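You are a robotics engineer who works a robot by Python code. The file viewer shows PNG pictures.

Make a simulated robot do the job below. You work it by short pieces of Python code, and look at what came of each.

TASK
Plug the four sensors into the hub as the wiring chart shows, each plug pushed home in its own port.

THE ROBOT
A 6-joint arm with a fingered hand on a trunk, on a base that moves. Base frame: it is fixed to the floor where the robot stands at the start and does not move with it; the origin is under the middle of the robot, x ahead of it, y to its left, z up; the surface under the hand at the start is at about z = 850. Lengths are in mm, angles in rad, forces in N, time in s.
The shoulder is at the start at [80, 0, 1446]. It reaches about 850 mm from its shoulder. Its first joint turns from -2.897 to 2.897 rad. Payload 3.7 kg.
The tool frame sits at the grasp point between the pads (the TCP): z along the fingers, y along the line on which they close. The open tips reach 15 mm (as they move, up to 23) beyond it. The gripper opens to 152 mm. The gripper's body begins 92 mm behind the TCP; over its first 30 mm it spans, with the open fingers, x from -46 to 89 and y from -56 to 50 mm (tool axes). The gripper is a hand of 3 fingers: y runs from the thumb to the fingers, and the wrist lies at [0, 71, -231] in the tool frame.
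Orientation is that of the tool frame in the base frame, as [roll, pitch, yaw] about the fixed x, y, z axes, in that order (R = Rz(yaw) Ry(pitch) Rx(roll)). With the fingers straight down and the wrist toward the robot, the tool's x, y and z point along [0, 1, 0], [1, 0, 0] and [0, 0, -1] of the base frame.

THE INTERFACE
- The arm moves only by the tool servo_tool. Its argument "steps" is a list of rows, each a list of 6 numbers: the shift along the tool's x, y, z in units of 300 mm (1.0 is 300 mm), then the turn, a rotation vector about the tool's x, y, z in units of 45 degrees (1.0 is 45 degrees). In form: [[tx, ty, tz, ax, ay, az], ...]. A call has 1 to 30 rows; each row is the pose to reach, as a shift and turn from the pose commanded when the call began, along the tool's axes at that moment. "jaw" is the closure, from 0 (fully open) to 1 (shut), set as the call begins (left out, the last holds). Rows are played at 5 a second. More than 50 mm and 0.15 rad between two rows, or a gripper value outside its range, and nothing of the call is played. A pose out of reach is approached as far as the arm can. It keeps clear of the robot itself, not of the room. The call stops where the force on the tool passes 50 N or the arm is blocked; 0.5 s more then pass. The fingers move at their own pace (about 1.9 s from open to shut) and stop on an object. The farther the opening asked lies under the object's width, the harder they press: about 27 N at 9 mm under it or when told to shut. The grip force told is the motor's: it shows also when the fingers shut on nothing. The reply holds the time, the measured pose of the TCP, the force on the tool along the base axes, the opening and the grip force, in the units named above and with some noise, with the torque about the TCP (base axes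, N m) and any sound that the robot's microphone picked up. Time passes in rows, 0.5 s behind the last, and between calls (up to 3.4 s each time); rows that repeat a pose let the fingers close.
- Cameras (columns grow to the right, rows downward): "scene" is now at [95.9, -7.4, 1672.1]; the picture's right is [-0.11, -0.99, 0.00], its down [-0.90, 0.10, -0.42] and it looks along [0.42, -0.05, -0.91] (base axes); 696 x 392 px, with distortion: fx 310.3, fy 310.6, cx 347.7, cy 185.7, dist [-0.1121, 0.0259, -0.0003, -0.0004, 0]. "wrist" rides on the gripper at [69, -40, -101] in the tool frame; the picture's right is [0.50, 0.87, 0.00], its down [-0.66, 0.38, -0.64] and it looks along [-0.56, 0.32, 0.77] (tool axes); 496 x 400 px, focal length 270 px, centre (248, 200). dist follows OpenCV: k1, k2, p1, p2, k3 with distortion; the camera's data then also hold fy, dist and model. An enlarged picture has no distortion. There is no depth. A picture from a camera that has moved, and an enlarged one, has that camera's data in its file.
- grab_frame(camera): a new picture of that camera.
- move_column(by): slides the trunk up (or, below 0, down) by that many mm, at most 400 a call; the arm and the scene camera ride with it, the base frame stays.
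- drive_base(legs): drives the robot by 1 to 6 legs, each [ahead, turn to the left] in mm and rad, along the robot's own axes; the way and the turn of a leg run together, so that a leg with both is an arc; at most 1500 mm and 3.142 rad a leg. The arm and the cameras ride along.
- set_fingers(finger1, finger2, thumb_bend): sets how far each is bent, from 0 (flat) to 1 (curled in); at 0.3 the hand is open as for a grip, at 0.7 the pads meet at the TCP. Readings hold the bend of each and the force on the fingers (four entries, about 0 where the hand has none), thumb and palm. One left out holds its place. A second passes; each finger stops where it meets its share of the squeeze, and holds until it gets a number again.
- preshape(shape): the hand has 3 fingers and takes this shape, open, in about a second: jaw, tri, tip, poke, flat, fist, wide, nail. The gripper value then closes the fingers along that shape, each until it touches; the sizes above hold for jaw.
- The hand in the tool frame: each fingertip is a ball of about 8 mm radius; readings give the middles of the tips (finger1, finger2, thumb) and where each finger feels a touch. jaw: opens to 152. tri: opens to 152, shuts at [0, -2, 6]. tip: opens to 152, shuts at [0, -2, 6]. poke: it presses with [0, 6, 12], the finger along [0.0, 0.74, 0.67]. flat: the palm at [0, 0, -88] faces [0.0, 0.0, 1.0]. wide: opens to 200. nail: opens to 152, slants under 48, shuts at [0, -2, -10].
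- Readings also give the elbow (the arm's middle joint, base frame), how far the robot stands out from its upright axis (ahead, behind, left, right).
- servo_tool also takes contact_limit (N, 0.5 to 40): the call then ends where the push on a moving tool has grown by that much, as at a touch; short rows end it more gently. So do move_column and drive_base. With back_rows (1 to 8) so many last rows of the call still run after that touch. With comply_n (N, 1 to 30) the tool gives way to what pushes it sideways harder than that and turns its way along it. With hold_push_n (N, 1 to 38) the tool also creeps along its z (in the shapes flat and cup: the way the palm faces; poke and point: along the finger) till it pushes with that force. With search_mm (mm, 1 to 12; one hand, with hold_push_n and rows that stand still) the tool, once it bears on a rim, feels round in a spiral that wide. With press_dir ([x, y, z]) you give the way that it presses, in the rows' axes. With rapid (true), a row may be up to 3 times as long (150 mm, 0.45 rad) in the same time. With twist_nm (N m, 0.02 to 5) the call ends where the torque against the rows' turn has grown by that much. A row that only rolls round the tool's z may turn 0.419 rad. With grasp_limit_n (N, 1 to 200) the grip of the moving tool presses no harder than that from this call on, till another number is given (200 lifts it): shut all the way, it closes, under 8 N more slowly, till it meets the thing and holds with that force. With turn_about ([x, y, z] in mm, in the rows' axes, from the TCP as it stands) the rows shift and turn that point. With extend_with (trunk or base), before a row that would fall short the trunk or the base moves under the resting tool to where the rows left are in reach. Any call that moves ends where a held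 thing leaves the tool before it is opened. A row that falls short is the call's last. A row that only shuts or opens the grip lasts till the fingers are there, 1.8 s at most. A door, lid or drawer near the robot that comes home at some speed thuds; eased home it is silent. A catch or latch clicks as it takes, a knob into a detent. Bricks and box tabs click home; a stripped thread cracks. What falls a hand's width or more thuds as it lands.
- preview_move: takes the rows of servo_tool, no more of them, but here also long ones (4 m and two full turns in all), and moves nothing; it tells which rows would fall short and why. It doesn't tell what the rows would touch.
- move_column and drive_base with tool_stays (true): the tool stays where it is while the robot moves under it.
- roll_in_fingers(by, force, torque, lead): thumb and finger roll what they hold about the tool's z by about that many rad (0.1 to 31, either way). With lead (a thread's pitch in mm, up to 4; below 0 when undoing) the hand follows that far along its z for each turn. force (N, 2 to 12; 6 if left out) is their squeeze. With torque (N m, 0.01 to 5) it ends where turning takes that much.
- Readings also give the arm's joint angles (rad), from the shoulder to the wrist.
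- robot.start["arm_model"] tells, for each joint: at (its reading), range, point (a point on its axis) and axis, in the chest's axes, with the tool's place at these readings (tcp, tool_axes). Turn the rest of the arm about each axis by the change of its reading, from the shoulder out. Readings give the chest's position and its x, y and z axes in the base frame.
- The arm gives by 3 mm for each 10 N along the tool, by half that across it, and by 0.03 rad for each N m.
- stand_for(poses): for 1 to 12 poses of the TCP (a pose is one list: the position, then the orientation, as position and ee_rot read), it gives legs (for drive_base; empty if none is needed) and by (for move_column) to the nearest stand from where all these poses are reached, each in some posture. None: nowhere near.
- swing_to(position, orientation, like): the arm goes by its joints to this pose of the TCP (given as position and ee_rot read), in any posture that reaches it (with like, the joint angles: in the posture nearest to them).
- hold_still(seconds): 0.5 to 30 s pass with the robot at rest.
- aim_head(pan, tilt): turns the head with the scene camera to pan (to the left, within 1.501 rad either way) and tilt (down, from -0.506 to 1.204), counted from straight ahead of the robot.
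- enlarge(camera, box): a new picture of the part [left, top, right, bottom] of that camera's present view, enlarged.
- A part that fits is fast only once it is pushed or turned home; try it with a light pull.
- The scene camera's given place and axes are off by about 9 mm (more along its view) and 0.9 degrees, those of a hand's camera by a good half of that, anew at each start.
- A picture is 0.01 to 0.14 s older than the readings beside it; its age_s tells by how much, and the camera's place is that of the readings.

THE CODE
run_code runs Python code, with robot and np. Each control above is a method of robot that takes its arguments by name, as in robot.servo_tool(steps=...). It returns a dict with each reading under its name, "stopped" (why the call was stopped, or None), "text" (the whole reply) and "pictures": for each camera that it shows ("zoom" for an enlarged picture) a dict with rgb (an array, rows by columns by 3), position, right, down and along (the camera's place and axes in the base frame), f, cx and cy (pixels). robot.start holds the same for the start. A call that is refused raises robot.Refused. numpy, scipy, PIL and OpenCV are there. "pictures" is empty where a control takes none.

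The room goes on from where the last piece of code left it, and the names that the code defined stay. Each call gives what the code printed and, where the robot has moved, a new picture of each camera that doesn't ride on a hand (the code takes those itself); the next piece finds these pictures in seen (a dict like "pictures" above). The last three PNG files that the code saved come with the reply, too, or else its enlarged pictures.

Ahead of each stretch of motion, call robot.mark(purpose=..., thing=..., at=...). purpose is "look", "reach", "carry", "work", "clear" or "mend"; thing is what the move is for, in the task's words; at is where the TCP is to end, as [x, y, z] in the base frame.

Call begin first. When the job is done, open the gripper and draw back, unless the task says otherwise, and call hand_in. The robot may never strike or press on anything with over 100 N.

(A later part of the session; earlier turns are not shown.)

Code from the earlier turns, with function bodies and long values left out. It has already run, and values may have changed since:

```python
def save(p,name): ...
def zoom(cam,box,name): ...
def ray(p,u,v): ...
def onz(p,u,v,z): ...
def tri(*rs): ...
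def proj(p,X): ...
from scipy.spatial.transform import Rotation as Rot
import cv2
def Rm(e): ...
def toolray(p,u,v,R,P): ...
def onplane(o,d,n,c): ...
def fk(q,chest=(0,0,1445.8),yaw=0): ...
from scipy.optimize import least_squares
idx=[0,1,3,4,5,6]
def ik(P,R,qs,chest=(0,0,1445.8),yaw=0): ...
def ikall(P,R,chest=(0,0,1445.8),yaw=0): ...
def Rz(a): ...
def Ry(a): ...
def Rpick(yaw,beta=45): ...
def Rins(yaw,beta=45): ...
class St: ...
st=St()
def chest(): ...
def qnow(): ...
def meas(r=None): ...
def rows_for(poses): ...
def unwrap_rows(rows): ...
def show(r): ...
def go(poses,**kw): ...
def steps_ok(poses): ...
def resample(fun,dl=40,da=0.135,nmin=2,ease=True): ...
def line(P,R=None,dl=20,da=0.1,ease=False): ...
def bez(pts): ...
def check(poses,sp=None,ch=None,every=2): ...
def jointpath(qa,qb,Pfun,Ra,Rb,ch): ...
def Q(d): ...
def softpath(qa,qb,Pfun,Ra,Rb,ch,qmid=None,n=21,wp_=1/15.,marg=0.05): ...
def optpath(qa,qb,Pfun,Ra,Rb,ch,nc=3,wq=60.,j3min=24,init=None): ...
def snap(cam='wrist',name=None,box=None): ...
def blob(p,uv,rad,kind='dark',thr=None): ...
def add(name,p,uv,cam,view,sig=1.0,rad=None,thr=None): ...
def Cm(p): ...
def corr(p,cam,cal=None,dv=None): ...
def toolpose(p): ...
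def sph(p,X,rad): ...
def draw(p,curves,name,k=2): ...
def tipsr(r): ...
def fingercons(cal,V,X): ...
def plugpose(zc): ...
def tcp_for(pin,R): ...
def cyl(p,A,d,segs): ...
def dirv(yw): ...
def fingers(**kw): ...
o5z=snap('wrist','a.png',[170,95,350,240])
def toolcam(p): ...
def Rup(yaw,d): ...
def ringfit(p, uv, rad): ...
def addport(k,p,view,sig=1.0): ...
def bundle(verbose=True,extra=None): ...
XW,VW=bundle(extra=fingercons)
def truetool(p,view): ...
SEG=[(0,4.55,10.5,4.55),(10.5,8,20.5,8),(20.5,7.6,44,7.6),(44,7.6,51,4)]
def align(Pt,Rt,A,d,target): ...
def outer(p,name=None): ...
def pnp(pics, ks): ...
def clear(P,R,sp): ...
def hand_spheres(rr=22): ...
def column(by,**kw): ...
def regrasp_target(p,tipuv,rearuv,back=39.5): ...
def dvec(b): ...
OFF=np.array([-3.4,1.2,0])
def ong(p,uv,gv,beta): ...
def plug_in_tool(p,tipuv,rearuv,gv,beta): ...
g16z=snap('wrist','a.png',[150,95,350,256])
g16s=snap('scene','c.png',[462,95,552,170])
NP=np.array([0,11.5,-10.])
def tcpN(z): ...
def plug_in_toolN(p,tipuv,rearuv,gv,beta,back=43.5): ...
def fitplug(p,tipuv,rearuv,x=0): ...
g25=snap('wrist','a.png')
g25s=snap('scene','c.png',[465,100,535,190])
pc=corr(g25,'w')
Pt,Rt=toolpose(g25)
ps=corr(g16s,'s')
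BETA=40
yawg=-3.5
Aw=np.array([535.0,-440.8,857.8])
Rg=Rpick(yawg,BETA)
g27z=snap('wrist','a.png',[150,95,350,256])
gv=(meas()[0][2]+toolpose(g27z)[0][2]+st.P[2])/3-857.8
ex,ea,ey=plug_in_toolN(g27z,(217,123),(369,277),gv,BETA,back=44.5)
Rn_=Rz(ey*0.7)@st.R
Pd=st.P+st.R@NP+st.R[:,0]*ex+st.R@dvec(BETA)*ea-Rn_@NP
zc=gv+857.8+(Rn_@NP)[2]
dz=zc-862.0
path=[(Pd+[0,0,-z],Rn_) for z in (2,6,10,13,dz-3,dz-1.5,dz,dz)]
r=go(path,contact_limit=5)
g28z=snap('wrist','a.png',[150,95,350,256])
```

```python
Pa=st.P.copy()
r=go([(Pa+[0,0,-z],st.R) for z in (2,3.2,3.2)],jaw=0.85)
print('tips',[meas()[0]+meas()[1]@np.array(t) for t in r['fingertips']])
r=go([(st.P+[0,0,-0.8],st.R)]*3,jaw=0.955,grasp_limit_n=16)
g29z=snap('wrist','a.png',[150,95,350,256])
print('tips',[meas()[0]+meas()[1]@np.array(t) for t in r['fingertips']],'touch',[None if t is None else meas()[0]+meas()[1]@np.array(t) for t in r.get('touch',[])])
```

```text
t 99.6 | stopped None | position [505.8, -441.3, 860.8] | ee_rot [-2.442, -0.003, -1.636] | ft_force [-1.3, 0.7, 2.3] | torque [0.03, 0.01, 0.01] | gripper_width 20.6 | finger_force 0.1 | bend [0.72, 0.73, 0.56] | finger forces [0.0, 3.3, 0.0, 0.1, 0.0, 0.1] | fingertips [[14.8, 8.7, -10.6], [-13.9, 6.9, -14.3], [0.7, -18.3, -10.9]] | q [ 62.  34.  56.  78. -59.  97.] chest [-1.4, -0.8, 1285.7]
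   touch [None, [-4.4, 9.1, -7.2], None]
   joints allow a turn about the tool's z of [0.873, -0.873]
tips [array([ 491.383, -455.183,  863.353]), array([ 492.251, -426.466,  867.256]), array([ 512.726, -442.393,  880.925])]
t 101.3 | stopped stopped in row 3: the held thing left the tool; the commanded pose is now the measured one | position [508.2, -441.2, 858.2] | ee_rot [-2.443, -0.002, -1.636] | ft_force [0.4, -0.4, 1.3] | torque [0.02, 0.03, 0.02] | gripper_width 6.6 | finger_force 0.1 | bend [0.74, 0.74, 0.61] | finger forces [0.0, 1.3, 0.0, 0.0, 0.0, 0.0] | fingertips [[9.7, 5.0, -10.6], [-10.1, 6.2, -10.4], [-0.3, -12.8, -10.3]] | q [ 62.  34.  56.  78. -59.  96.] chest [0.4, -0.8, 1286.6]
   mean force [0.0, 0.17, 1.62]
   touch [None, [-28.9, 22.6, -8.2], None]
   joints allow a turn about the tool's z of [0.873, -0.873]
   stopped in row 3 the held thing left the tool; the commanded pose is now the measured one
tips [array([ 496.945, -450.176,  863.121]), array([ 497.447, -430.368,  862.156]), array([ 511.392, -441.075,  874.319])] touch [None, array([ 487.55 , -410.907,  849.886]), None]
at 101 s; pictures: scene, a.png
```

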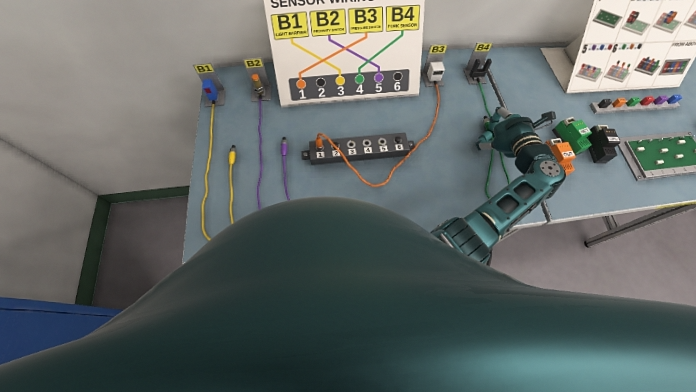

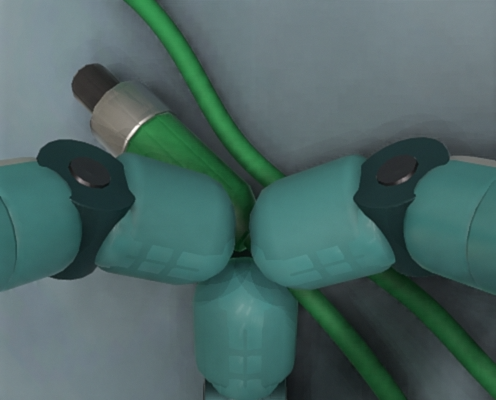

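```python
print('before',ong(g28z,(159,134),4.6,BETA),ong(g28z,(314,309),4.6,BETA))
An=ong(g29z,(93,84),0.7,BETA);print('now',An)
st.P=np.array([507.6,-441.0,858.2]);st.R=Rn_
pv_=dvec(BETA);adv=(An-NP)@pv_-41;print(adv,An[0])
Pa=st.P.copy();Pd=Pa+st.R@pv_*adv+[0,0,10]
r=go([(Pa+[0,0,6],st.R),(Pa+[0,0,10],st.R),(Pa+[0,0,10],st.R),((Pa+[0,0,10]+Pd)/2,st.R),(Pd,st.R),(Pd,st.R)],jaw=0.80)
g30z=snap('wrist','a.png',[150,95,350,256]);g30s=snap('scene','c.png',[470,100,530,160])
gv=(meas()[0][2]+toolpose(g30z)[0][2]+st.P[2])/3-857.8
print(gv)
```

```text
before [ -0.484 -20.631  23.317] [-2.57  16.851 -8.135]
now [ -1.279 -36.603  31.627]
22.606772294351238 -1.279426684171952
t 103.3 | stopped None | position [527.9, -441.7, 867.7] | ee_rot [-2.445, -0.001, -1.636] | ft_force [-0.2, -0.4, -0.3] | torque [-0.01, 0.02, 0.02] | gripper_width 31.0 | finger_force 0.1 | bend [0.67, 0.67, 0.54] | finger forces [0.0, 0.0, 0.0, 0.1, 0.1, 0.0] | fingertips [[20.5, 11.4, -10.7], [-21.0, 12.6, -9.5], [-0.2, -22.6, -10.4]] | q [ 60.  37.  54.  78. -57.  97.] chest [0.2, -1.0, 1286.6]
   joints allow a turn about the tool's z of [0.698, -0.698]
10.427711981692141
at 103 s; pictures: scene, a.png, c.png
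```

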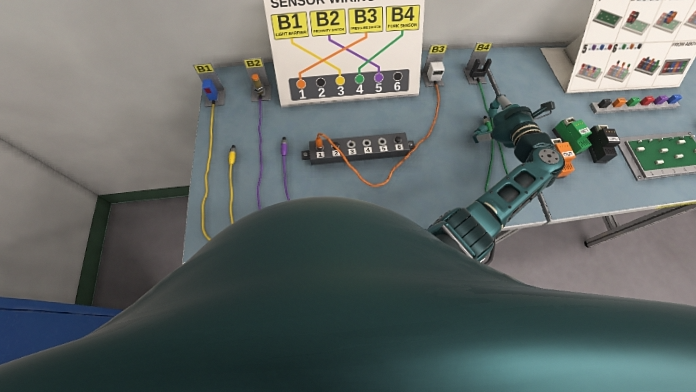

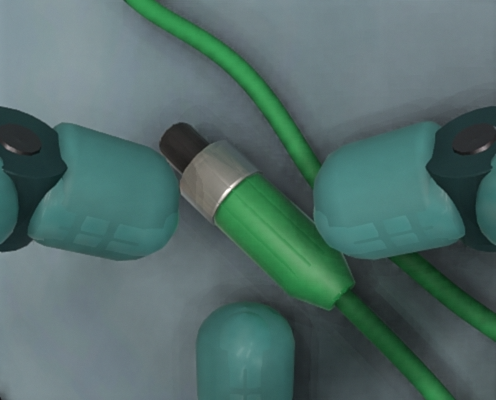

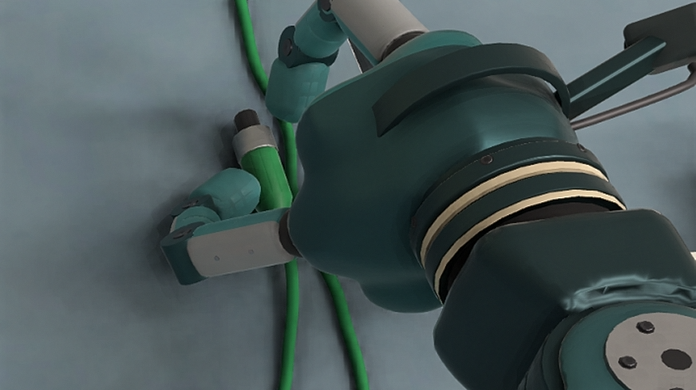

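```python
def plug_err(p,tipuv,rearuv,gv,beta,fromrear=6.5):
    A=ong(p,tipuv,gv,beta);B=ong(p,rearuv,gv,beta);pv=dvec(beta)
    d=(A-B);L=np.linalg.norm(d);d/=L;yaw=-np.degrees(np.arctan2(d[0],d@pv))
    off=B+d*fromrear-NP;ex=(B+d*12)[0]
    print('tip',A,'rear',B,'len',round(L,1),'yaw err',round(yaw,1),'x off',round(ex,1),'ahead',round(off@pv,1));return ex,off@pv,yaw
ex,ea,ey=plug_err(g30z,(178,143),(343,296),gv,BETA)
Rn_=Rz(ey*0.8)@st.R
Pd=st.P+st.R@NP+st.R[:,0]*ex+st.R@dvec(BETA)*ea-Rn_@NP;print(Pd-st.P)
zc=gv+857.8+(Rn_@NP)[2];dz=zc-862.5;print('centres now',zc,'drop',dz)
path=[(Pd+[0,0,-z],Rn_) for z in (0.5,dz/2,dz,dz)]
r=go(path,contact_limit=5)
st.P=np.r_[Pd[:2],st.P[2]];st.R=Rn_
g31z=snap('wrist','a.png',[150,95,350,256])
gv=(meas()[0][2]+toolpose(g31z)[0][2]+st.P[2])/3-857.8;print(gv)
```

```text
tip [ -2.3   -15.558  26.667] rear [ 0.667 21.892 -4.757] len 49.0 yaw err 3.5 x off -0.1 ahead 1.9
[1.926 0.676 0.   ]
centres now 868.4960989014867 drop 5.9960989014866755
t 104.5 | stopped None | position [530.7, -441.7, 859.7] | ee_rot [-2.445, -0.002, -1.588] | ft_force [0.0, -0.3, 0.0] | torque [0.01, -0.06, 0.0] | gripper_width 31.0 | finger_force 0.0 | bend [0.67, 0.67, 0.54] | finger forces [0.1, 0.0, 0.0, 0.0, 0.0, 0.1] | fingertips [[20.5, 11.4, -10.7], [-21.0, 12.6, -9.5], [-0.2, -22.6, -10.4]] | q [ 60.  39.  47.  80. -59.  92.] chest [0.5, -1.3, 1286.6]
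   joints allow a turn about the tool's z of [0.873, -0.524]
3.752768999099885
at 105 s; pictures: scene, a.png
```

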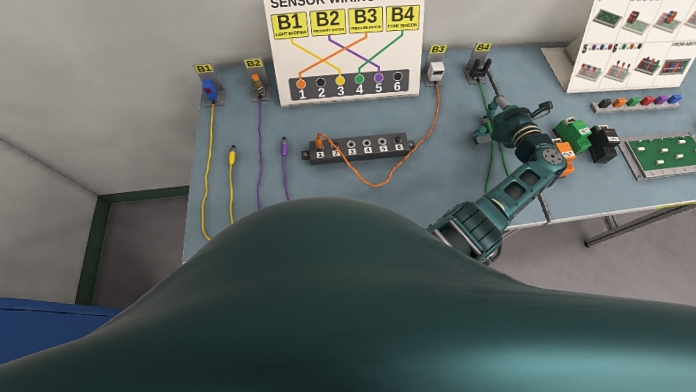

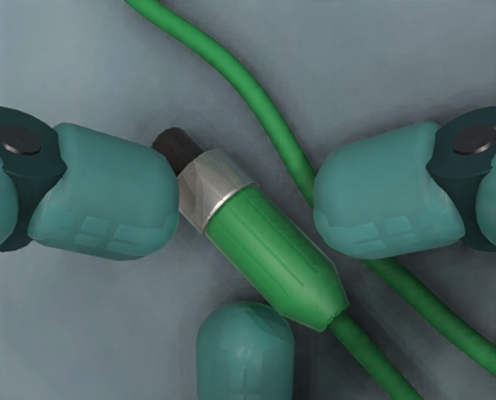

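```python
ex,ea,ey=plug_err(g31z,(170,146),(335,319),gv,BETA)
Pa=st.P+st.R[:,0]*ex*0.8
r=go([(Pa+[0,0,-z],st.R) for z in (1.5,2.6,2.6)],jaw=0.84)
print('tips',[meas()[0]+meas()[1]@np.array(t) for t in r['fingertips']])
g32z=snap('wrist','b.png',[150,95,350,256])
r=go([(st.P+[0,0,-1.2],st.R)]*3,jaw=0.93,grasp_limit_n=14)
g33z=snap('wrist','a.png',[150,95,350,256])
print('tips',[meas()[0]+meas()[1]@np.array(t) for t in r['fingertips']],'touch',[None if t is None else meas()[0]+meas()[1]@np.array(t) for t in r.get('touch',[])])
```

```text
tip [ -0.024 -17.985  19.99 ] rear [ -0.114  19.646 -11.586] len 49.1 yaw err -0.1 x off -0.1 ahead -0.8
t 105.6 | stopped None | position [530.6, -441.3, 861.1] | ee_rot [-2.443, -0.002, -1.588] | ft_force [0.1, -0.4, 3.1] | torque [0.01, 0.08, -0.01] | gripper_width 21.9 | finger_force 0.1 | bend [0.7, 0.71, 0.56] | finger forces [1.1, 1.6, 0.0, 0.1, 0.0, 0.1] | fingertips [[16.5, 10.0, -10.0], [-16.2, 10.2, -10.3], [0.7, -19.8, -10.1]] | q [ 60.  40.  46.  81. -59.  91.] chest [0.2, -0.9, 1286.6]
   touch [[36.1, 26.9, -9.3], [-35.8, 25.8, -9.4], None]
   joints allow a turn about the tool's z of [0.873, -0.349]
tips [array([ 516.229, -457.553,  862.359]), array([ 516.446, -424.851,  862.395]), array([ 539.253, -442.108,  881.57 ])]
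t 106.8 | stopped None | position [531.3, -441.4, 859.9] | ee_rot [-2.447, 0.0, -1.59] | ft_force [-1.3, 1.8, 4.6] | torque [0.07, 0.13, -0.02] | gripper_width 14.1 | finger_force 11.6 | bend [0.72, 0.72, 0.97] | finger forces [12.2, 14.8, 0.0, 0.1, 4.0, 0.0] | fingertips [[12.7, 8.3, -10.0], [-13.5, 7.6, -10.3], [0.4, -7.4, -15.1]] | q [ 60.  40.  45.  81. -59.  91.] chest [-0.8, 0.6, 1284.3]
   mean force [-1.6, 1.02, 5.07]
   touch [[6.0, 9.4, -4.4], [-6.8, 8.9, -4.5], [-0.4, -1.5, -10.0]]
   joints allow a turn about the tool's z of [0.873, -0.349]
tips [array([ 518.281, -453.852,  862.271]), array([ 519.13 , -427.664,  862.949]), array([ 527.313, -441.724,  876.238])] touch [array([ 521.148, -447.206,  857.264]), array([ 521.714, -434.415,  857.661]), array([ 526.06 , -440.899,  868.543])]
at 107 s; pictures: scene, b.png, a.png
```

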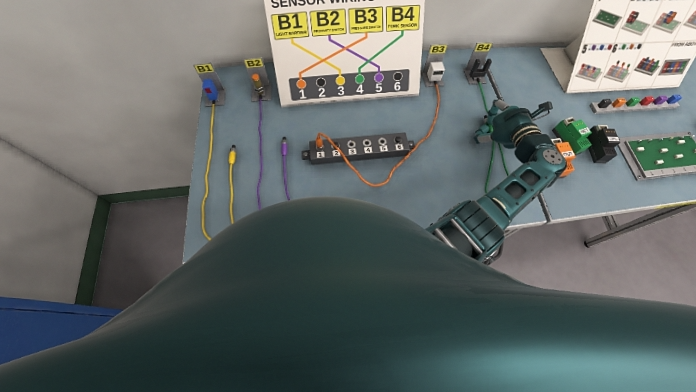

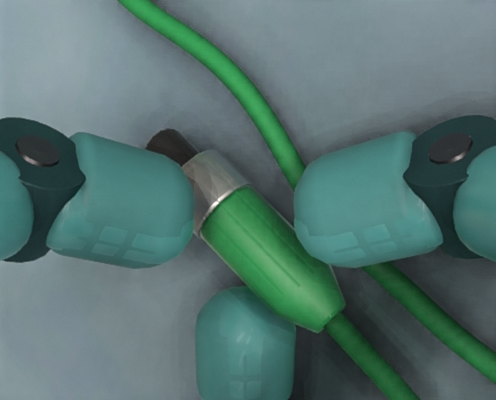

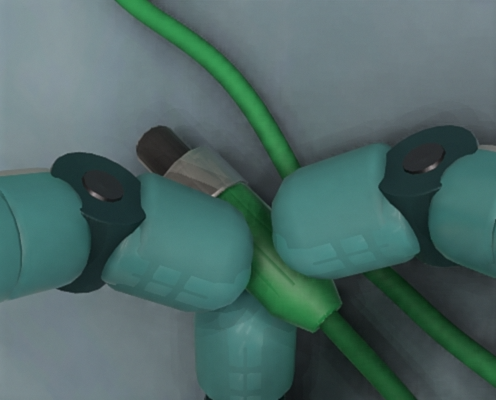

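```python
robot.mark(purpose='carry',thing='green plug of B4 to port 4',at=[502,-95,925])
Pa=st.P.copy()
r=go([(Pa+[0,y,z],st.R) for y,z in ((0,3),(0,8),(1,15),(4,23),(8,30),(10,34))])
g34z=snap('wrist','a.png',[150,95,350,256]);g34s=snap('scene','c.png',[462,90,552,165])
```

```text
t 108.9 | stopped stopped in row 6: the held thing left the tool; the commanded pose is now the measured one | position [531.7, -431.1, 891.9] | ee_rot [-2.444, -0.001, -1.587] | ft_force [0.4, -0.1, 0.2] | torque [0.03, -0.04, 0.0] | gripper_width 11.5 | finger_force 0.1 | bend [0.72, 0.71, 0.6] | finger forces [2.9, 3.2, 0.0, 0.0, 0.0, 0.0] | fingertips [[13.5, 8.1, -8.6], [-13.3, 8.6, -9.3], [0.3, -13.7, -9.8]] | q [ 60.  36.  60.  75. -61. 103.] chest [-0.1, -0.8, 1285.4]
   touch [[6.9, 9.0, -6.0], [-7.2, 9.1, -5.2], None]
   joints allow a turn about the tool's z of [0.698, -0.873]
   stopped in row 6 the held thing left the tool; the commanded pose is now the measured one
at 109 s; pictures: scene, a.png, c.png
```

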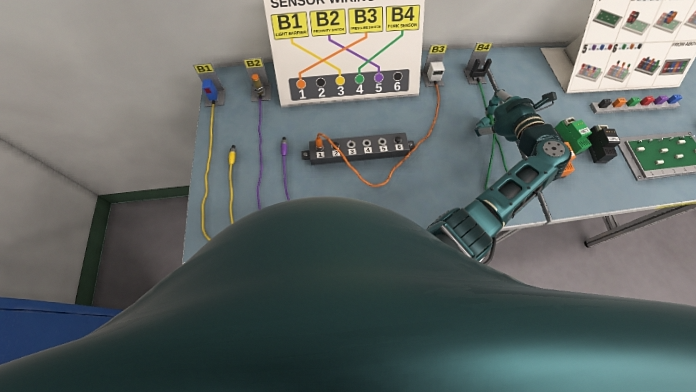

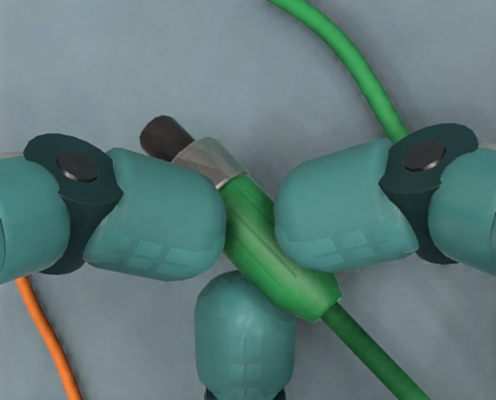

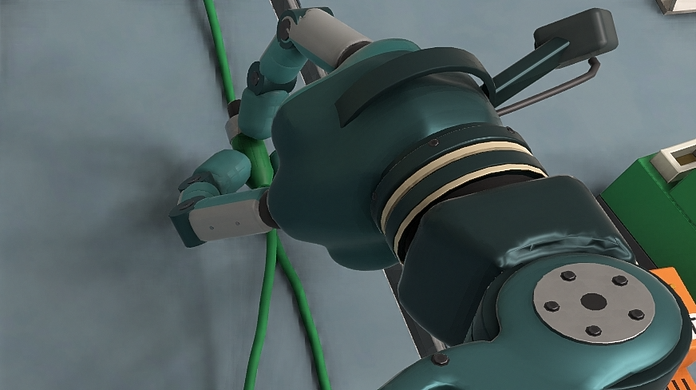

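```python
fitplug(g34z,(160,134),(331,309))
r=fingers(finger1=0.85,finger2=0.85)
g35z=snap('wrist','a.png',[150,95,350,256])
```

```text
tip [  0.    -20.559  22.64 ] rear [ 0.    18.919 -9.356] len 50.8 beta 39.0
t 109.9 | stopped None | position [531.7, -431.2, 892.0] | ee_rot [-2.444, -0.001, -1.587] | ft_force [-0.3, 0.2, 1.0] | torque [0.02, 0.02, 0.01] | gripper_width 10.3 | finger_force 3.1 | bend [0.71, 0.71, 0.6] | finger forces [4.0, 4.0, 0.0, 0.0, 0.0, 0.0] | fingertips [[13.1, 8.4, -6.2], [-13.2, 7.9, -4.9], [0.3, -13.7, -9.8]] | q [ 60.  36.  60.  75. -61. 103.] chest [-0.2, -0.8, 1285.4]
   mean force [-0.09, -0.14, -0.15]
   touch [[5.9, 8.6, -3.0], [-6.7, 8.8, -3.3], None]
at 110 s; pictures: scene, a.png
```

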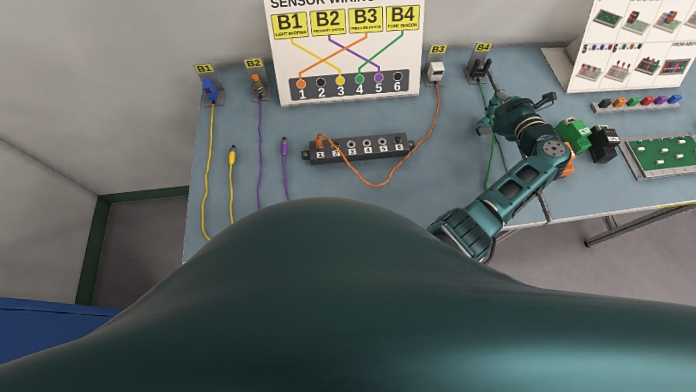

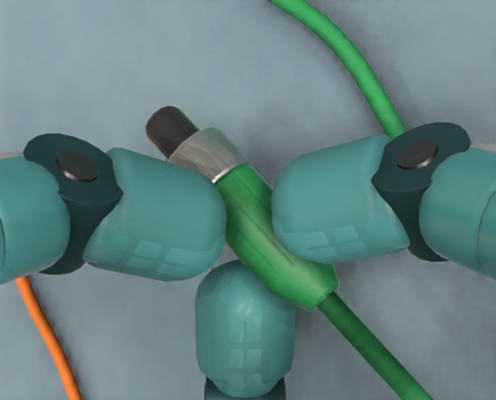

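```python
def offaxis(A,d,pt): 
    v=np.array(pt,float)-A;v[0]=0;return np.round([-(v@d),np.cross(v,d)[0]],1)
A0,d0=fitplug(g34z,(160,134),(331,309));print('centre',offaxis(A0,d0,(0,8.35,-9)),'touch',offaxis(A0,d0,(0,9,-5.6)))
A,d=fitplug(g35z,(166,124),(329,298));print('centre',offaxis(A,d,(0,8.15,-5.55)),'touch',offaxis(A,d,(0,8.7,-3.15)),'thumb',offaxis(A,d,(0,-13.7,-9.8)),'thumb nail',offaxis(A,d,(0,-7.1,-1.8)),'DIP',offaxis(A,d,(0,-35.3,-15.6)),'PIP',offaxis(A,d,(0,-58,-42)))
A1,d1=fitplug(o5z,(158,115),(301,299));print('orange centre',offaxis(A1,d1,(0,6.8,7.65)),'touch',offaxis(A1,d1,(0,7.6,9.2)))
draw(g35z,cyl(toolcam(g35z),A,d,SEG),'a.png')
TIP,DIR=A,d
for h in (1286,1330,1360,1390):
    for yw_ in (35,45):
        Ri=Rup(yw_,DIR);out=[]
        for z in (-4,12,50):
            q,e=ik(XW['p4']+OFF+[0,0,z]-Ri@TIP,Ri,Q([0,42,45,-3,-91,136]),(0,0,h));out.append((np.degrees(q[idx]).round().tolist(),round(e,1)))
        print(h,yw_,out)
```

```text
tip [  0.    -20.559  22.64 ] rear [ 0.    18.919 -9.356] len 50.8 beta 39.0
centre [42.4 -6.4] touch [40.7 -3.3]
tip [  0.    -19.664  27.724] rear [ 0.    18.811 -6.35 ] len 51.4 beta 41.5
centre [42.9 -6.5] touch [41.7 -4.3] thumb [ 29.3 -24.1] thumb nail [ 29.  -13.8] DIP [ 17.  -42.8] PIP [ 17.5 -77.6]
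tip [  0.    -14.385  42.272] rear [ 0.    17.648  1.528] len 51.8 beta 51.8
orange centre [40.3 -4.7] touch [39.6 -3.2]
1286 35 [([3.0, 44.0, 65.0, -6.0, -115.0, 140.0], np.float64(0.0)), ([3.0, 46.0, 62.0, -6.0, -115.0, 140.0], np.float64(9.4)), ([3.0, 53.0, 53.0, -7.0, -115.0, 141.0], np.float64(29.7))]
1286 45 [([1.0, 41.0, 68.0, -7.0, -115.0, 131.0], np.float64(7.9)), ([1.0, 44.0, 65.0, -8.0, -115.0, 132.0], np.float64(17.8)), ([1.0, 51.0, 56.0, -9.0, -115.0, 134.0], np.float64(39.1))]
1330 35 [([3.0, 43.0, 57.0, -5.0, -106.0, 140.0], np.float64(0.0)), ([3.0, 43.0, 60.0, -6.0, -110.0, 140.0], np.float64(0.0)), ([3.0, 45.0, 63.0, -6.0, -115.0, 140.0], np.float64(5.9))]
1330 45 [([1.0, 39.0, 64.0, -6.0, -109.0, 132.0], np.float64(0.0)), ([1.0, 39.0, 67.0, -7.0, -112.0, 131.0], np.float64(0.0)), ([1.0, 43.0, 66.0, -8.0, -115.0, 132.0], np.float64(14.2))]
1360 35 [([3.0, 43.0, 51.0, -5.0, -100.0, 141.0], np.float64(0.0)), ([3.0, 43.0, 54.0, -5.0, -104.0, 141.0], np.float64(0.0)), ([3.0, 43.0, 62.0, -6.0, -111.0, 140.0], np.float64(0.0))]
1360 45 [([1.0, 39.0, 58.0, -6.0, -103.0, 133.0], np.float64(0.0)), ([1.0, 39.0, 62.0, -6.0, -106.0, 132.0], np.float64(0.0)), ([1.0, 40.0, 68.0, -7.0, -114.0, 131.0], np.float64(0.0))]
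1390 35 [([3.0, 44.0, 41.0, -5.0, -92.0, 142.0], np.float64(0.0)), ([3.0, 43.0, 47.0, -5.0, -96.0, 141.0], np.float64(0.0)), ([3.0, 43.0, 56.0, -5.0, -105.0, 141.0], np.float64(0.0))]
1390 45 [([1.0, 39.0, 51.0, -6.0, -96.0, 133.0], np.float64(0.0)), ([1.0, 39.0, 55.0, -6.0, -100.0, 133.0], np.float64(0.0)), ([1.0, 39.0, 63.0, -6.0, -108.0, 132.0], np.float64(0.0))]
at 110 s; pictures: a.png
```

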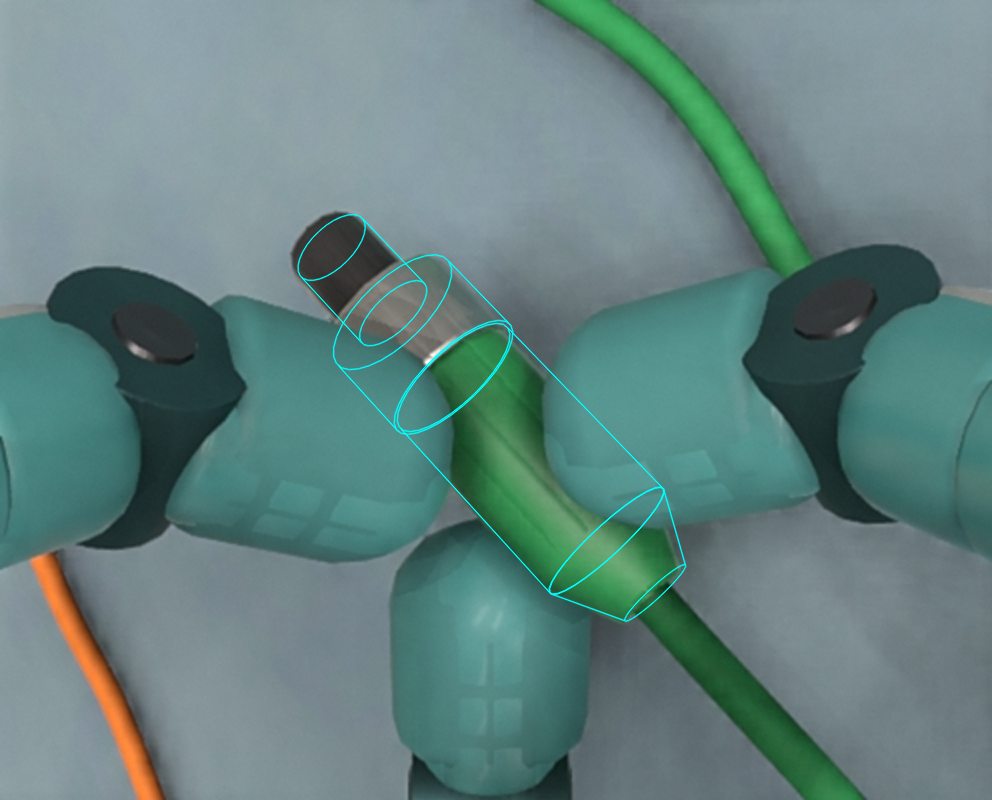

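```python
st.P=np.array([531.5,-431.2,892.0]);st.R=Rn_
r=column(48)
assert not r['stopped']
def nail_spheres(rf=15.5,rt=13.7):
    s=[]
    for az,rr in ((30,rf),(150,rf),(270,rt)):
        c,sn=np.cos(np.radians(az)),np.sin(np.radians(az))
        for r_,z,rad in ((rr,-8,9),(rr+21.6,-15.6,10),(50+rr*.55,-42,14),(38,-90,16)): s.append((r_*c,r_*sn,z,rad))
    s+=[(75,-44,-108,22),(0,0,-115,52),(0,25,-175,50),(0,71,-231,60)]
    return np.array(s,float)
Ri=Rup(36,DIR);Pi=XW['p4']+OFF+[0,0,12]-Ri@TIP
qa=qnow();qb,e=ik(Pi,Ri,Q([0,42,45,-3,-91,136]),chest());print(Pi,np.degrees(qb[idx]),e)
f=optpath(qa,qb,bez([st.P,st.P+[-50,70,-5],Pi+[-75,-70,15],Pi+[-10,-8,18],Pi]),st.R,Ri,chest(),wq=30)
path=resample(f,dl=18,da=0.10)
sp=np.vstack([nail_spheres(),np.r_[TIP,4.5]])
check(path,sp)
print(np.round([P+R@TIP for P,R in path[::3]]))
print(robot.preview_move(steps=unwrap_rows(rows_for(path)))['text'])
```

```text
t 111.1 | stopped None | position [530.6, -430.6, 940.0] | ee_rot [-2.444, -0.001, -1.587] | ft_force [-0.4, 1.0, -0.3] | torque [-0.04, -0.01, -0.01] | gripper_width 10.3 | finger_force 3.3 | bend [0.71, 0.71, 0.6] | finger forces [4.0, 3.8, 0.0, 0.1, 0.1, 0.1] | fingertips [[13.1, 8.4, -6.2], [-13.2, 7.9, -4.9], [0.3, -13.7, -9.8]] | q [ 60.  36.  59.  75. -61. 103.] chest [-0.4, -0.6, 1333.7]
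   touch [[7.2, 9.6, -3.2], [-7.5, 9.4, -2.5], None]
[ 496.568 -102.021  923.063] [   3.042   42.48    60.149   -5.64  -109.155  139.408] 2.932956834472427e-13
27 rows [np.float64(17.133177005216343), 0.09517730980532074]
0 [ 529. -427.  941.] [ 60.  38.  59.  74. -63. 104.] 0.0 [ 77. 172. 118.  94. 359.]
2 [ 517. -405.  942.] [ 60.  41.  56.  69. -74. 109.] 0.0 [ 75. 164. 128. 108. 347.]
4 [ 503. -379.  940.] [ 59.  44.  54.  64. -82. 114.] 0.0 [ 69. 152. 140. 122. 330.]
6 [ 490. -348.  937.] [ 56.  46.  52.  59. -89. 120.] 0.0 [ 63. 129. 151. 121. 310.]
8 [ 480. -316.  936.] [ 53.  48.  50.  54. -95. 126.] 0.0 [ 59.  93. 158. 117. 287.]
10 [ 472. -283.  935.] [  49.   49.   48.   49. -100.  131.] 0.0 [ 57.  59. 142. 100. 255.]
12 [ 468. -249.  935.] [  44.   50.   46.   44. -104.  137.] 0.0 [ 55.  28. 126.  86. 220.]
14 [ 467. -214.  936.] [  38.   51.   45.   38. -106.  142.] 0.0 [ 54.  17. 111.  72. 186.]
16 [ 469. -180.  936.] [  31.   51.   45.   31. -108.  146.] 0.0 [ 52.  15.  97.  59. 154.]
18 [ 474. -148.  934.] [  24.   50.   45.   22. -109.  149.] 0.0 [ 49.  12.  83.  45. 118.]
20 [ 481. -124.  931.] [  16.   49.   48.   13. -110.  149.] 0.0 [44.  7. 71. 31. 85.]
22 [ 489. -110.  927.] [  10.   47.   52.    5. -110.  147.] 0.0 [40.  3. 63. 21. 62.]
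24 [ 495. -103.  924.] [   5.   44.   57.   -3. -109.  142.] 0.0 [37. -0. 58. 16. 47.]
26 [ 497. -102.  923.] [   3.   42.   60.   -6. -109.  139.] 0.0 [35. -2. 57. 15. 43.]
[[ 562. -426.  932.]
 [ 539. -385.  926.]
 [ 514. -335.  918.]
 [ 493. -281.  912.]
 [ 478. -228.  910.]
 [ 469. -178.  908.]
 [ 469. -134.  903.]
 [ 477. -111.  896.]
 [ 488. -106.  891.]]
every row is in reach
fingertips at the last pose, as now bent (base frame): [[504.0, -113.0, 933.0], [488.0, -92.0, 933.0], [510.0, -92.0, 920.0]]
at 111 s; pictures: scene
```

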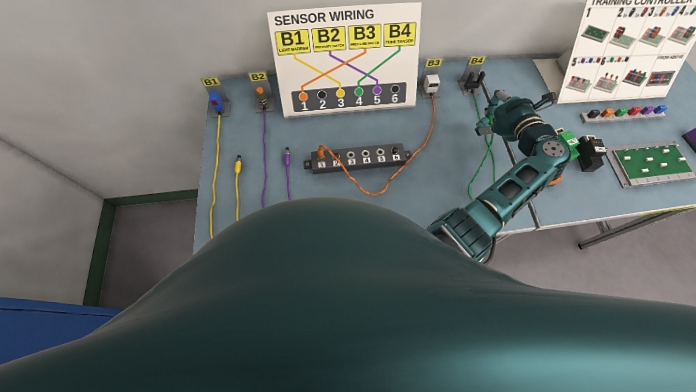

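```python
r=go(path+[path[-1]])
g36=snap('wrist','b.png');g36z=snap('wrist','a.png',[150,75,350,236]);g36s=snap('scene','c.png',[290,120,450,220])
```

```text
t 116.9 | stopped None | position [497.8, -102.1, 922.2] | ee_rot [2.296, 0.001, -0.942] | ft_force [-0.4, 0.4, 0.1] | torque [0.01, -0.01, 0.04] | gripper_width 10.2 | finger_force 4.0 | bend [0.71, 0.71, 0.59] | finger forces [3.8, 3.7, 0.0, 0.1, 0.1, 0.0] | fingertips [[13.1, 8.4, -6.2], [-12.4, 6.9, -4.6], [0.3, -13.7, -9.8]] | q [   3.   43.   60.   -6. -109.  139.] chest [-0.5, -0.3, 1333.7]
   touch [[7.5, 8.2, -3.8], [-7.0, 8.4, -3.6], None]
   joints allow a turn about the tool's z of [0.698, -0.698]
at 117 s; pictures: scene, b.png, a.png, c.png
```

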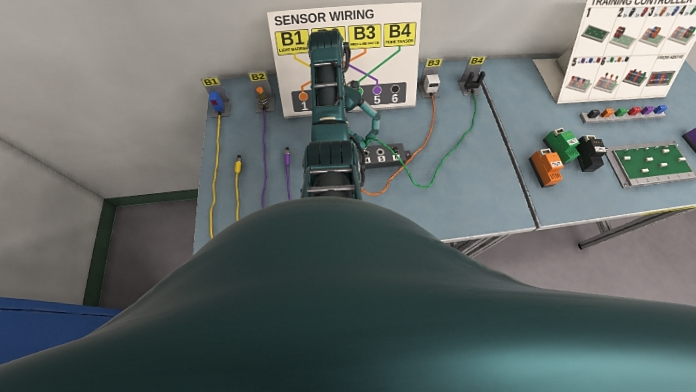

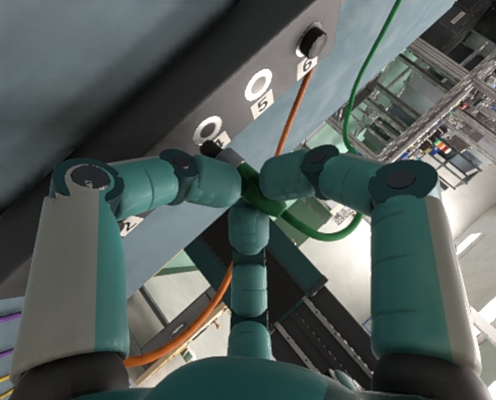

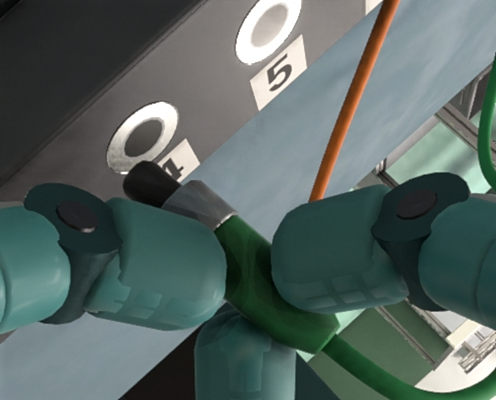

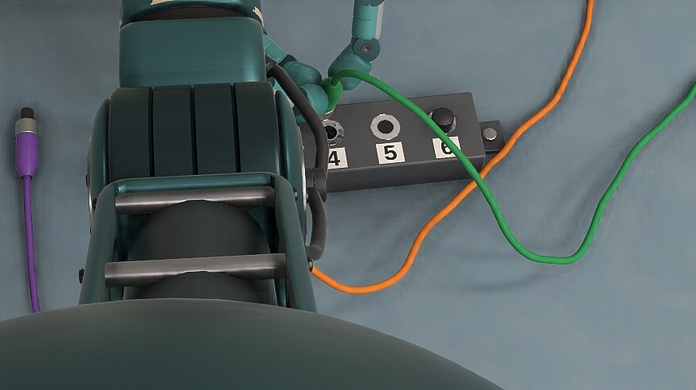

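```python
g36t=snap('wrist','b.png',[180,108,263,175]);g36h=snap('wrist',None,[180,55,290,145])
VW['w36']=pnp([g36h]*2,[4,5]);Pt,Rt=truetool(g36h,'w36');print('tool',Pt,st.P,'port in tool',Rt.T@(XW['p4']-Pt))
A,d=fitplug(g36z,(144,180),(329,341))
print('tip world',Pt+Rt@A,Rt@d,'port',XW['p4'])
print('centre',offaxis(A,d,(0,7.7,-5.4)),'touch',offaxis(A,d,(0,8.3,-3.7)),'thumb',offaxis(A,d,(0,-13.7,-9.8)),'thumb nail',offaxis(A,d,(0,-7.1,-1.8)),'DIP',offaxis(A,d,(0,-35.3,-15.6)),'PIP',offaxis(A,d,(0,-58,-42)))
draw(g36z,cyl(toolcam(g36z),A,d,SEG),'a.png')
g36s2=snap('scene',None,[350,128,400,168])
ps=corr(g36s2,'s');c5,_=ringfit(g36s2,proj(ps,XW['p5'])+[0,0],30);off=c5+.5-proj(ps,XW['p5']);print(off)
draw(g36s2,[(np.array(c)+off,col) for c,col in cyl(ps,Pt+Rt@A,Rt@d,SEG)],'c.png')
```

```text
port 4 pred [107.87  324.871] found [127.313 336.863] xy [ 488.85  -108.866] dia 10.51264765103411
port 5 pred [337.856 118.408] found [353.064 135.087] xy [ 488.769 -146.807] dia 10.556078304204659
pnp [-1.854 -0.696 -2.785] [ 0.037 -0.017 -0.049] 2.976956643834415
tool [ 501.065 -101.643  921.656] [ 496.568 -102.021  923.063] port in tool [  0.702 -26.344  36.138]
tip [  0.    -24.022  21.056] rear [ 0.    19.051 -4.33 ] len 50.0 beta 30.5
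tip world [ 501.196 -101.477  889.713] [ 0.154  0.115 -0.981] port [ 493.725 -107.758  877.962]
centre [40.8 -6.7] touch [40.4 -4.9] thumb [ 24.6 -21.3] thumb nail [ 26.2 -11.1] DIP [  8.9 -37.3] PIP [  2.7 -71.6]
[-1.786  0.379]
at 117 s; pictures: b.png, a.png, c.png
```

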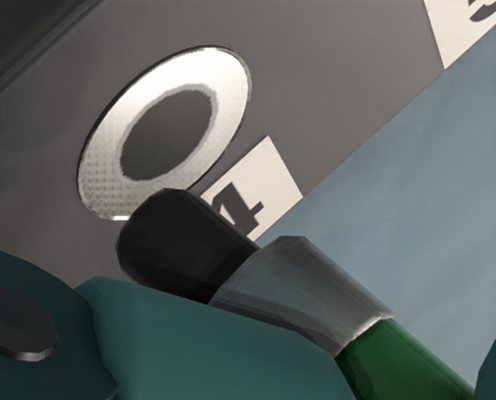

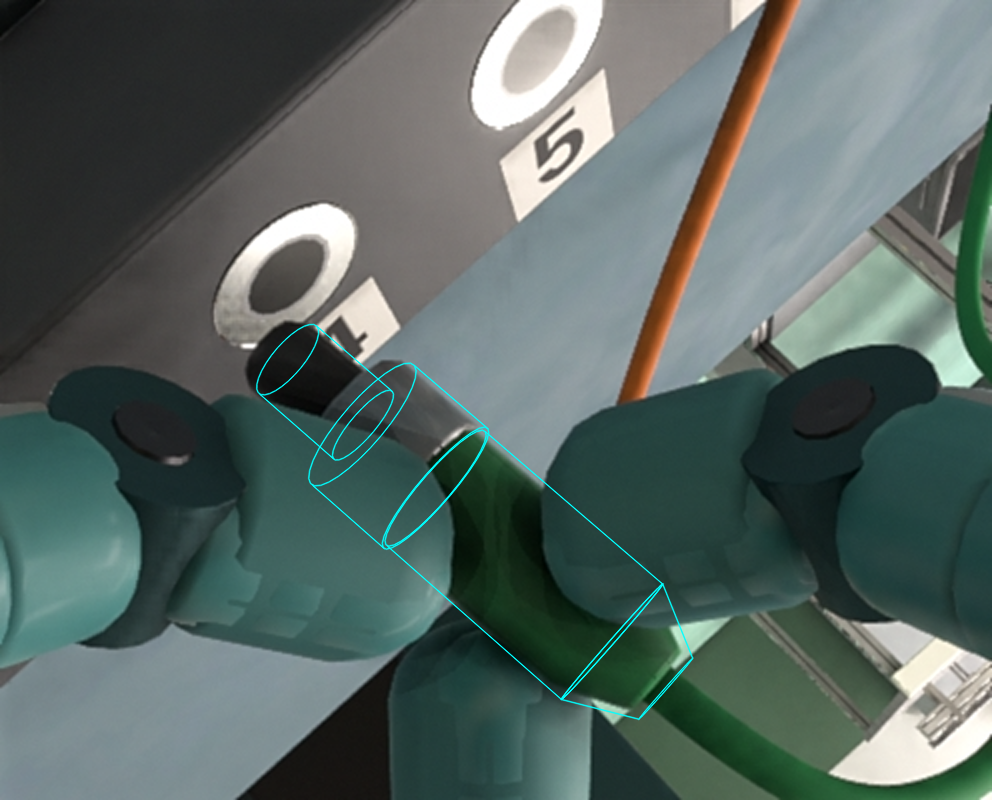

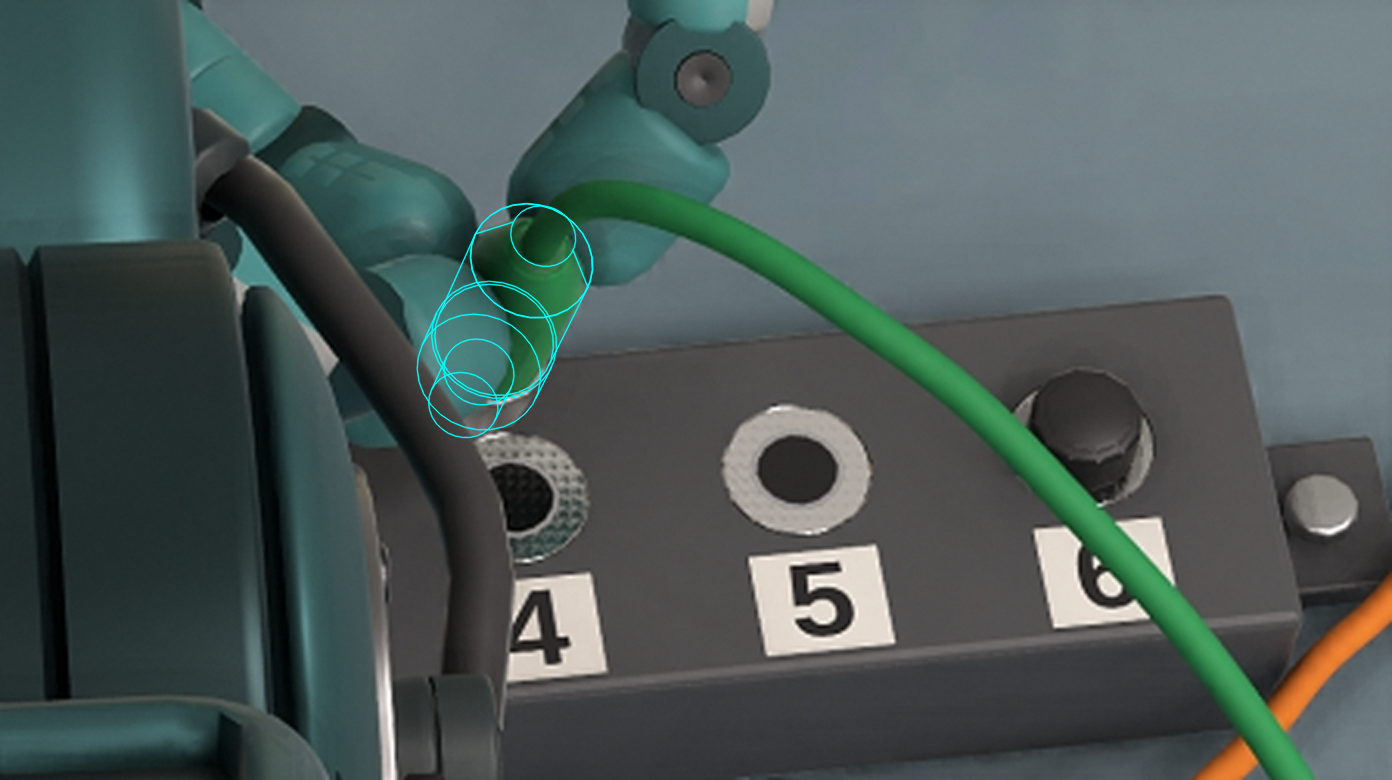

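```python
v=Rt@d;ax=np.cross(v,[0,0,-1]);ax/=np.linalg.norm(ax);dR=Rot.from_rotvec(ax*np.radians(3)).as_matrix()
tgt=XW['p4']+[0,0,3.2]+(dR@v)*[1,1,0]*(-3.2)
Pn=st.P+(tgt-dR@Rt@A-Pt);Rn=dR@st.R;print(Pn-st.P)
path=line(Pn,Rn,dl=3.5,da=0.03);path.append(path[-1])
r=go(path)
g37t=snap('wrist','a.png',[180,108,263,175]);g37z=snap('wrist','b.png',[150,75,350,236]);g37h=snap('wrist',None,[180,55,300,170]);g37s=snap('scene','c.png',[350,128,400,168])
```

```text
[-6.49  -5.553 -8.584]
t 118.2 | stopped None | position [489.6, -108.8, 914.8] | ee_rot [2.241, -0.003, -0.941] | ft_force [0.7, -0.3, -0.3] | torque [0.03, 0.02, 0.03] | gripper_width 10.2 | finger_force 3.8 | bend [0.71, 0.71, 0.59] | finger forces [3.8, 3.7, 0.1, 0.0, 0.0, 0.0] | fingertips [[13.1, 8.4, -6.2], [-12.4, 6.9, -4.6], [0.3, -13.7, -9.8]] | q [   3.   43.   57.   -8. -108.  139.] chest [-0.5, -0.3, 1333.7]
   touch [[7.2, 7.8, -4.3], [-6.6, 8.0, -2.7], None]
   joints allow a turn about the tool's z of [0.698, -0.698]
at 118 s; pictures: scene, a.png, b.png, c.png
```

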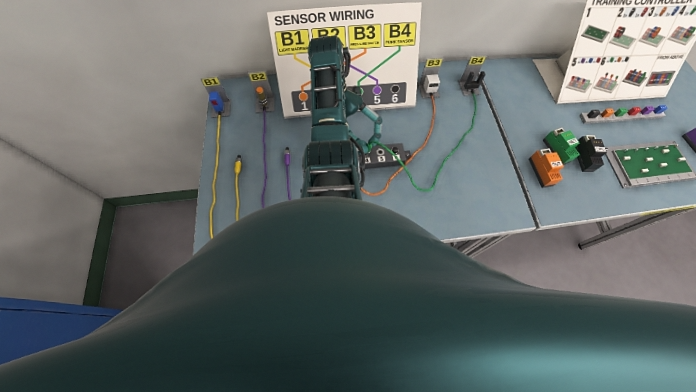

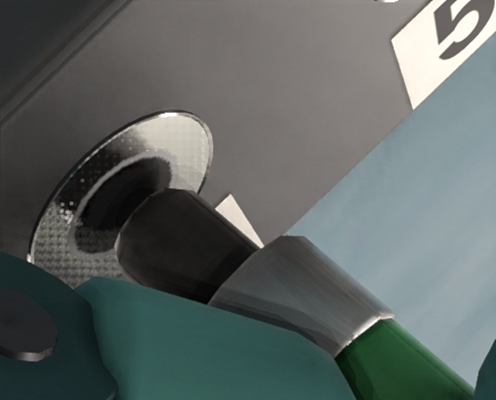

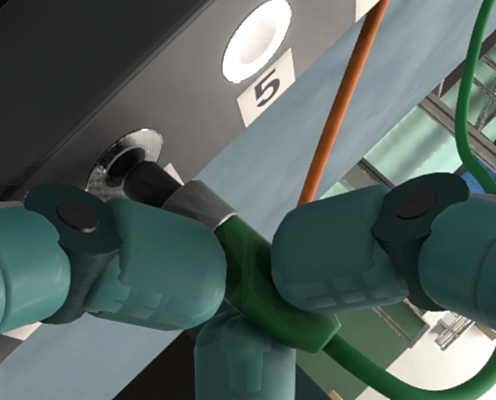

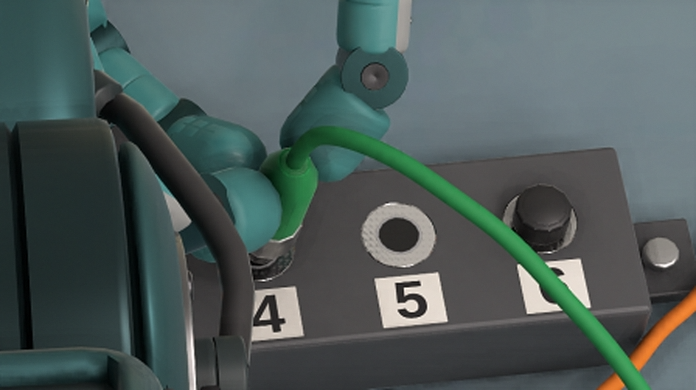

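```python
VW['w37']=pnp([g37h],[5]);Pt,Rt=truetool(g37h,'w37')
X4=onz(corr(g37t,'w',dv=VW['w37']),121,203,878);tipw=Pt+Rt@onplane(*ray(toolcam(g37t),153,226),[1,0,0],0);v=Rt@d
print('port',X4,'tip',tipw,'dir',v)
land=tipw+v*(tipw[2]-878)/-v[2];e_=(X4-land)*[1,1,0];print('err',e_)
robot.mark(purpose='work',thing='start green plug in port 4',at=(st.P+[4,3,-7]).round().tolist())
Pa=st.P+0.7*e_;back=v*[1,1,0]*40.4
h0=tipw[2]-878
path=[(Pa+v*s_,st.R) for s_ in (h0*.5,h0,h0+0.9)]
r=go(path+[path[-1]],contact_limit=3)
g38t=snap('wrist','a.png',[180,108,263,175]);g38s=snap('scene','c.png',[350,128,400,168])
```

```text
port 5 pred [286.584 114.085] found [299.805 129.805] xy [ 487.802 -146.855] dia 23.426597717676156
pnp [-1.823 -1.872 -0.693] [ 0.029 -0.025 -0.011] 1.688797225046378
port [ 495.681 -108.444  878.   ] tip [ 489.756 -109.27   878.418] dir [ 0.112  0.08  -0.991]
err [5.878 0.793 0.   ]
t 119.2 | stopped None | position [493.7, -107.9, 915.7] | ee_rot [2.241, -0.003, -0.941] | ft_force [-0.4, 0.1, -0.4] | torque [0.03, 0.0, 0.01] | gripper_width 10.2 | finger_force 3.8 | bend [0.71, 0.71, 0.59] | finger forces [3.8, 3.8, 0.1, 0.0, 0.0, 0.0] | fingertips [[13.1, 8.4, -6.2], [-12.4, 6.9, -4.6], [0.3, -13.7, -9.8]] | q [   3.   44.   54.   -8. -107.  139.] chest [-0.6, -0.3, 1333.7]
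   touch [[7.1, 8.2, -4.4], [-6.3, 8.6, -3.1], None]
   joints allow a turn about the tool's z of [0.698, -0.524]
at 119 s; pictures: scene, a.png, c.png
```

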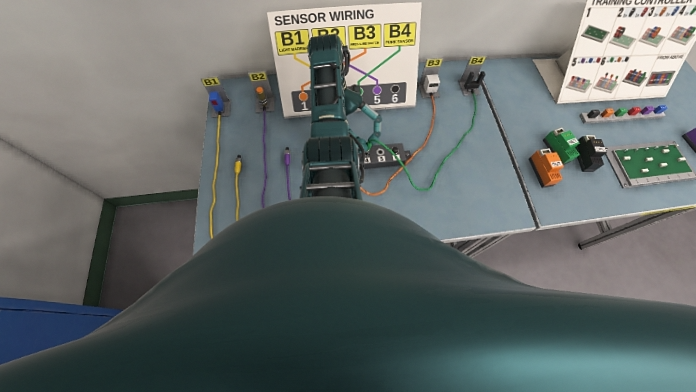

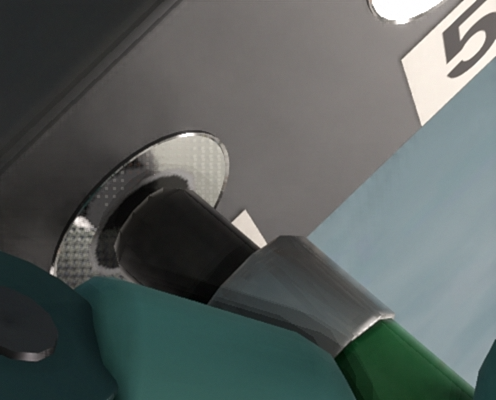

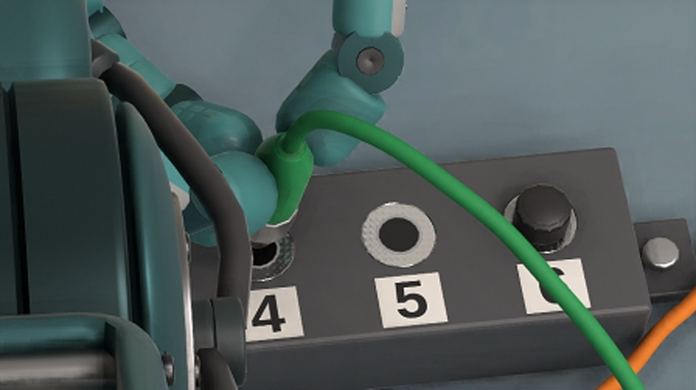

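```python
g38h=snap('wrist','a.png',[180,55,300,170]);g38z=snap('wrist',None,[150,75,350,236]);g38p=snap('wrist','b.png',[225,62,290,114])
def locate(wpics,wobs,spic,sobs,tipuv,tippic,rearuv,rearpic,srear,L=50.0):
    # wobs/sobs: (pic, port, uv). unknown: wrist camera shift, scene image offset, plug tip and rear in the tool frame
    def g(x):
        dv=np.r_[x[:3],x[3:6]];off=x[6:8];A=x[8:11];B=x[11:14];res=[]
        for p,k,uv,s_ in wobs: res+=list((proj(corr(p,'w',dv=dv),XW[k])-uv)/s_)
        ps=corr(spic,'s')
        for k,uv in sobs: res+=list((proj(ps,XW[k])+off-uv)/0.7)
        res+=list((proj(toolcam(tippic),A)-tipuv)/2.5)+list((proj(toolcam(rearpic),B)-rearuv)/1.5)
        VW['tmp']=dv;Pt,Rt=truetool(tippic,'tmp')
        res+=list((proj(ps,Pt+Rt@B)+off-srear)/1.5)
        res+=[A[0]/0.8,B[0]/0.5,(np.linalg.norm(A-B)-L)/0.6]+list(x[:3]/3)+list(x[3:6]/0.002)
        return np.array(res)
    x0=np.r_[np.zeros(8),onplane(*ray(toolcam(tippic),*tipuv),[1,0,0],0),onplane(*ray(toolcam(rearpic),*rearuv),[1,0,0],0)]
    s=least_squares(g,x0,x_scale='jac');g(s.x);Pt,Rt=truetool(tippic,'tmp');A,B=s.x[8:11],s.x[11:14];d=(A-B)/np.linalg.norm(A-B)
    print('cost',round(2*s.cost,1),'tool',Pt,'A',A,'B',B,'tip world',Pt+Rt@A,'dir',Rt@d);return Pt,Rt,A,d
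for tp,zp,sp_,ring4,srear in ((g37t,g37z,g37s,(121,203),(297,158)),(g38t,g38z,g38s,(140.5,222),(291,149))):
    wobs=[(tp,'p4',np.array(ring4),2.5)]
    im=np.asarray(zp['rgb']).astype(float).mean(2);uv=proj(corr(zp,'w',dv=VW['w36']),XW['p5'])
    yy,xx=np.mgrid[:400,:496];m=((im>205)&(np.abs(xx-uv[0])<55)&(np.abs(yy-uv[1])<62)).astype(np.uint8)
    n,l,stt,cen_=cv2.connectedComponentsWithStats(m);print([(s_[4],c_.round(1).tolist()) for s_,c_ in zip(stt[1:],cen_[1:]) if s_[4]>200],uv)
```

```text
[(np.int32(3334), [256.2, 40.1]), (np.int32(1114), [272.1, 80.7])] [260.071  41.764]
[(np.int32(2906), [259.7, 51.0]), (np.int32(1165), [273.4, 91.2])] [261.061  53.003]
at 119 s; pictures: a.png, b.png
```

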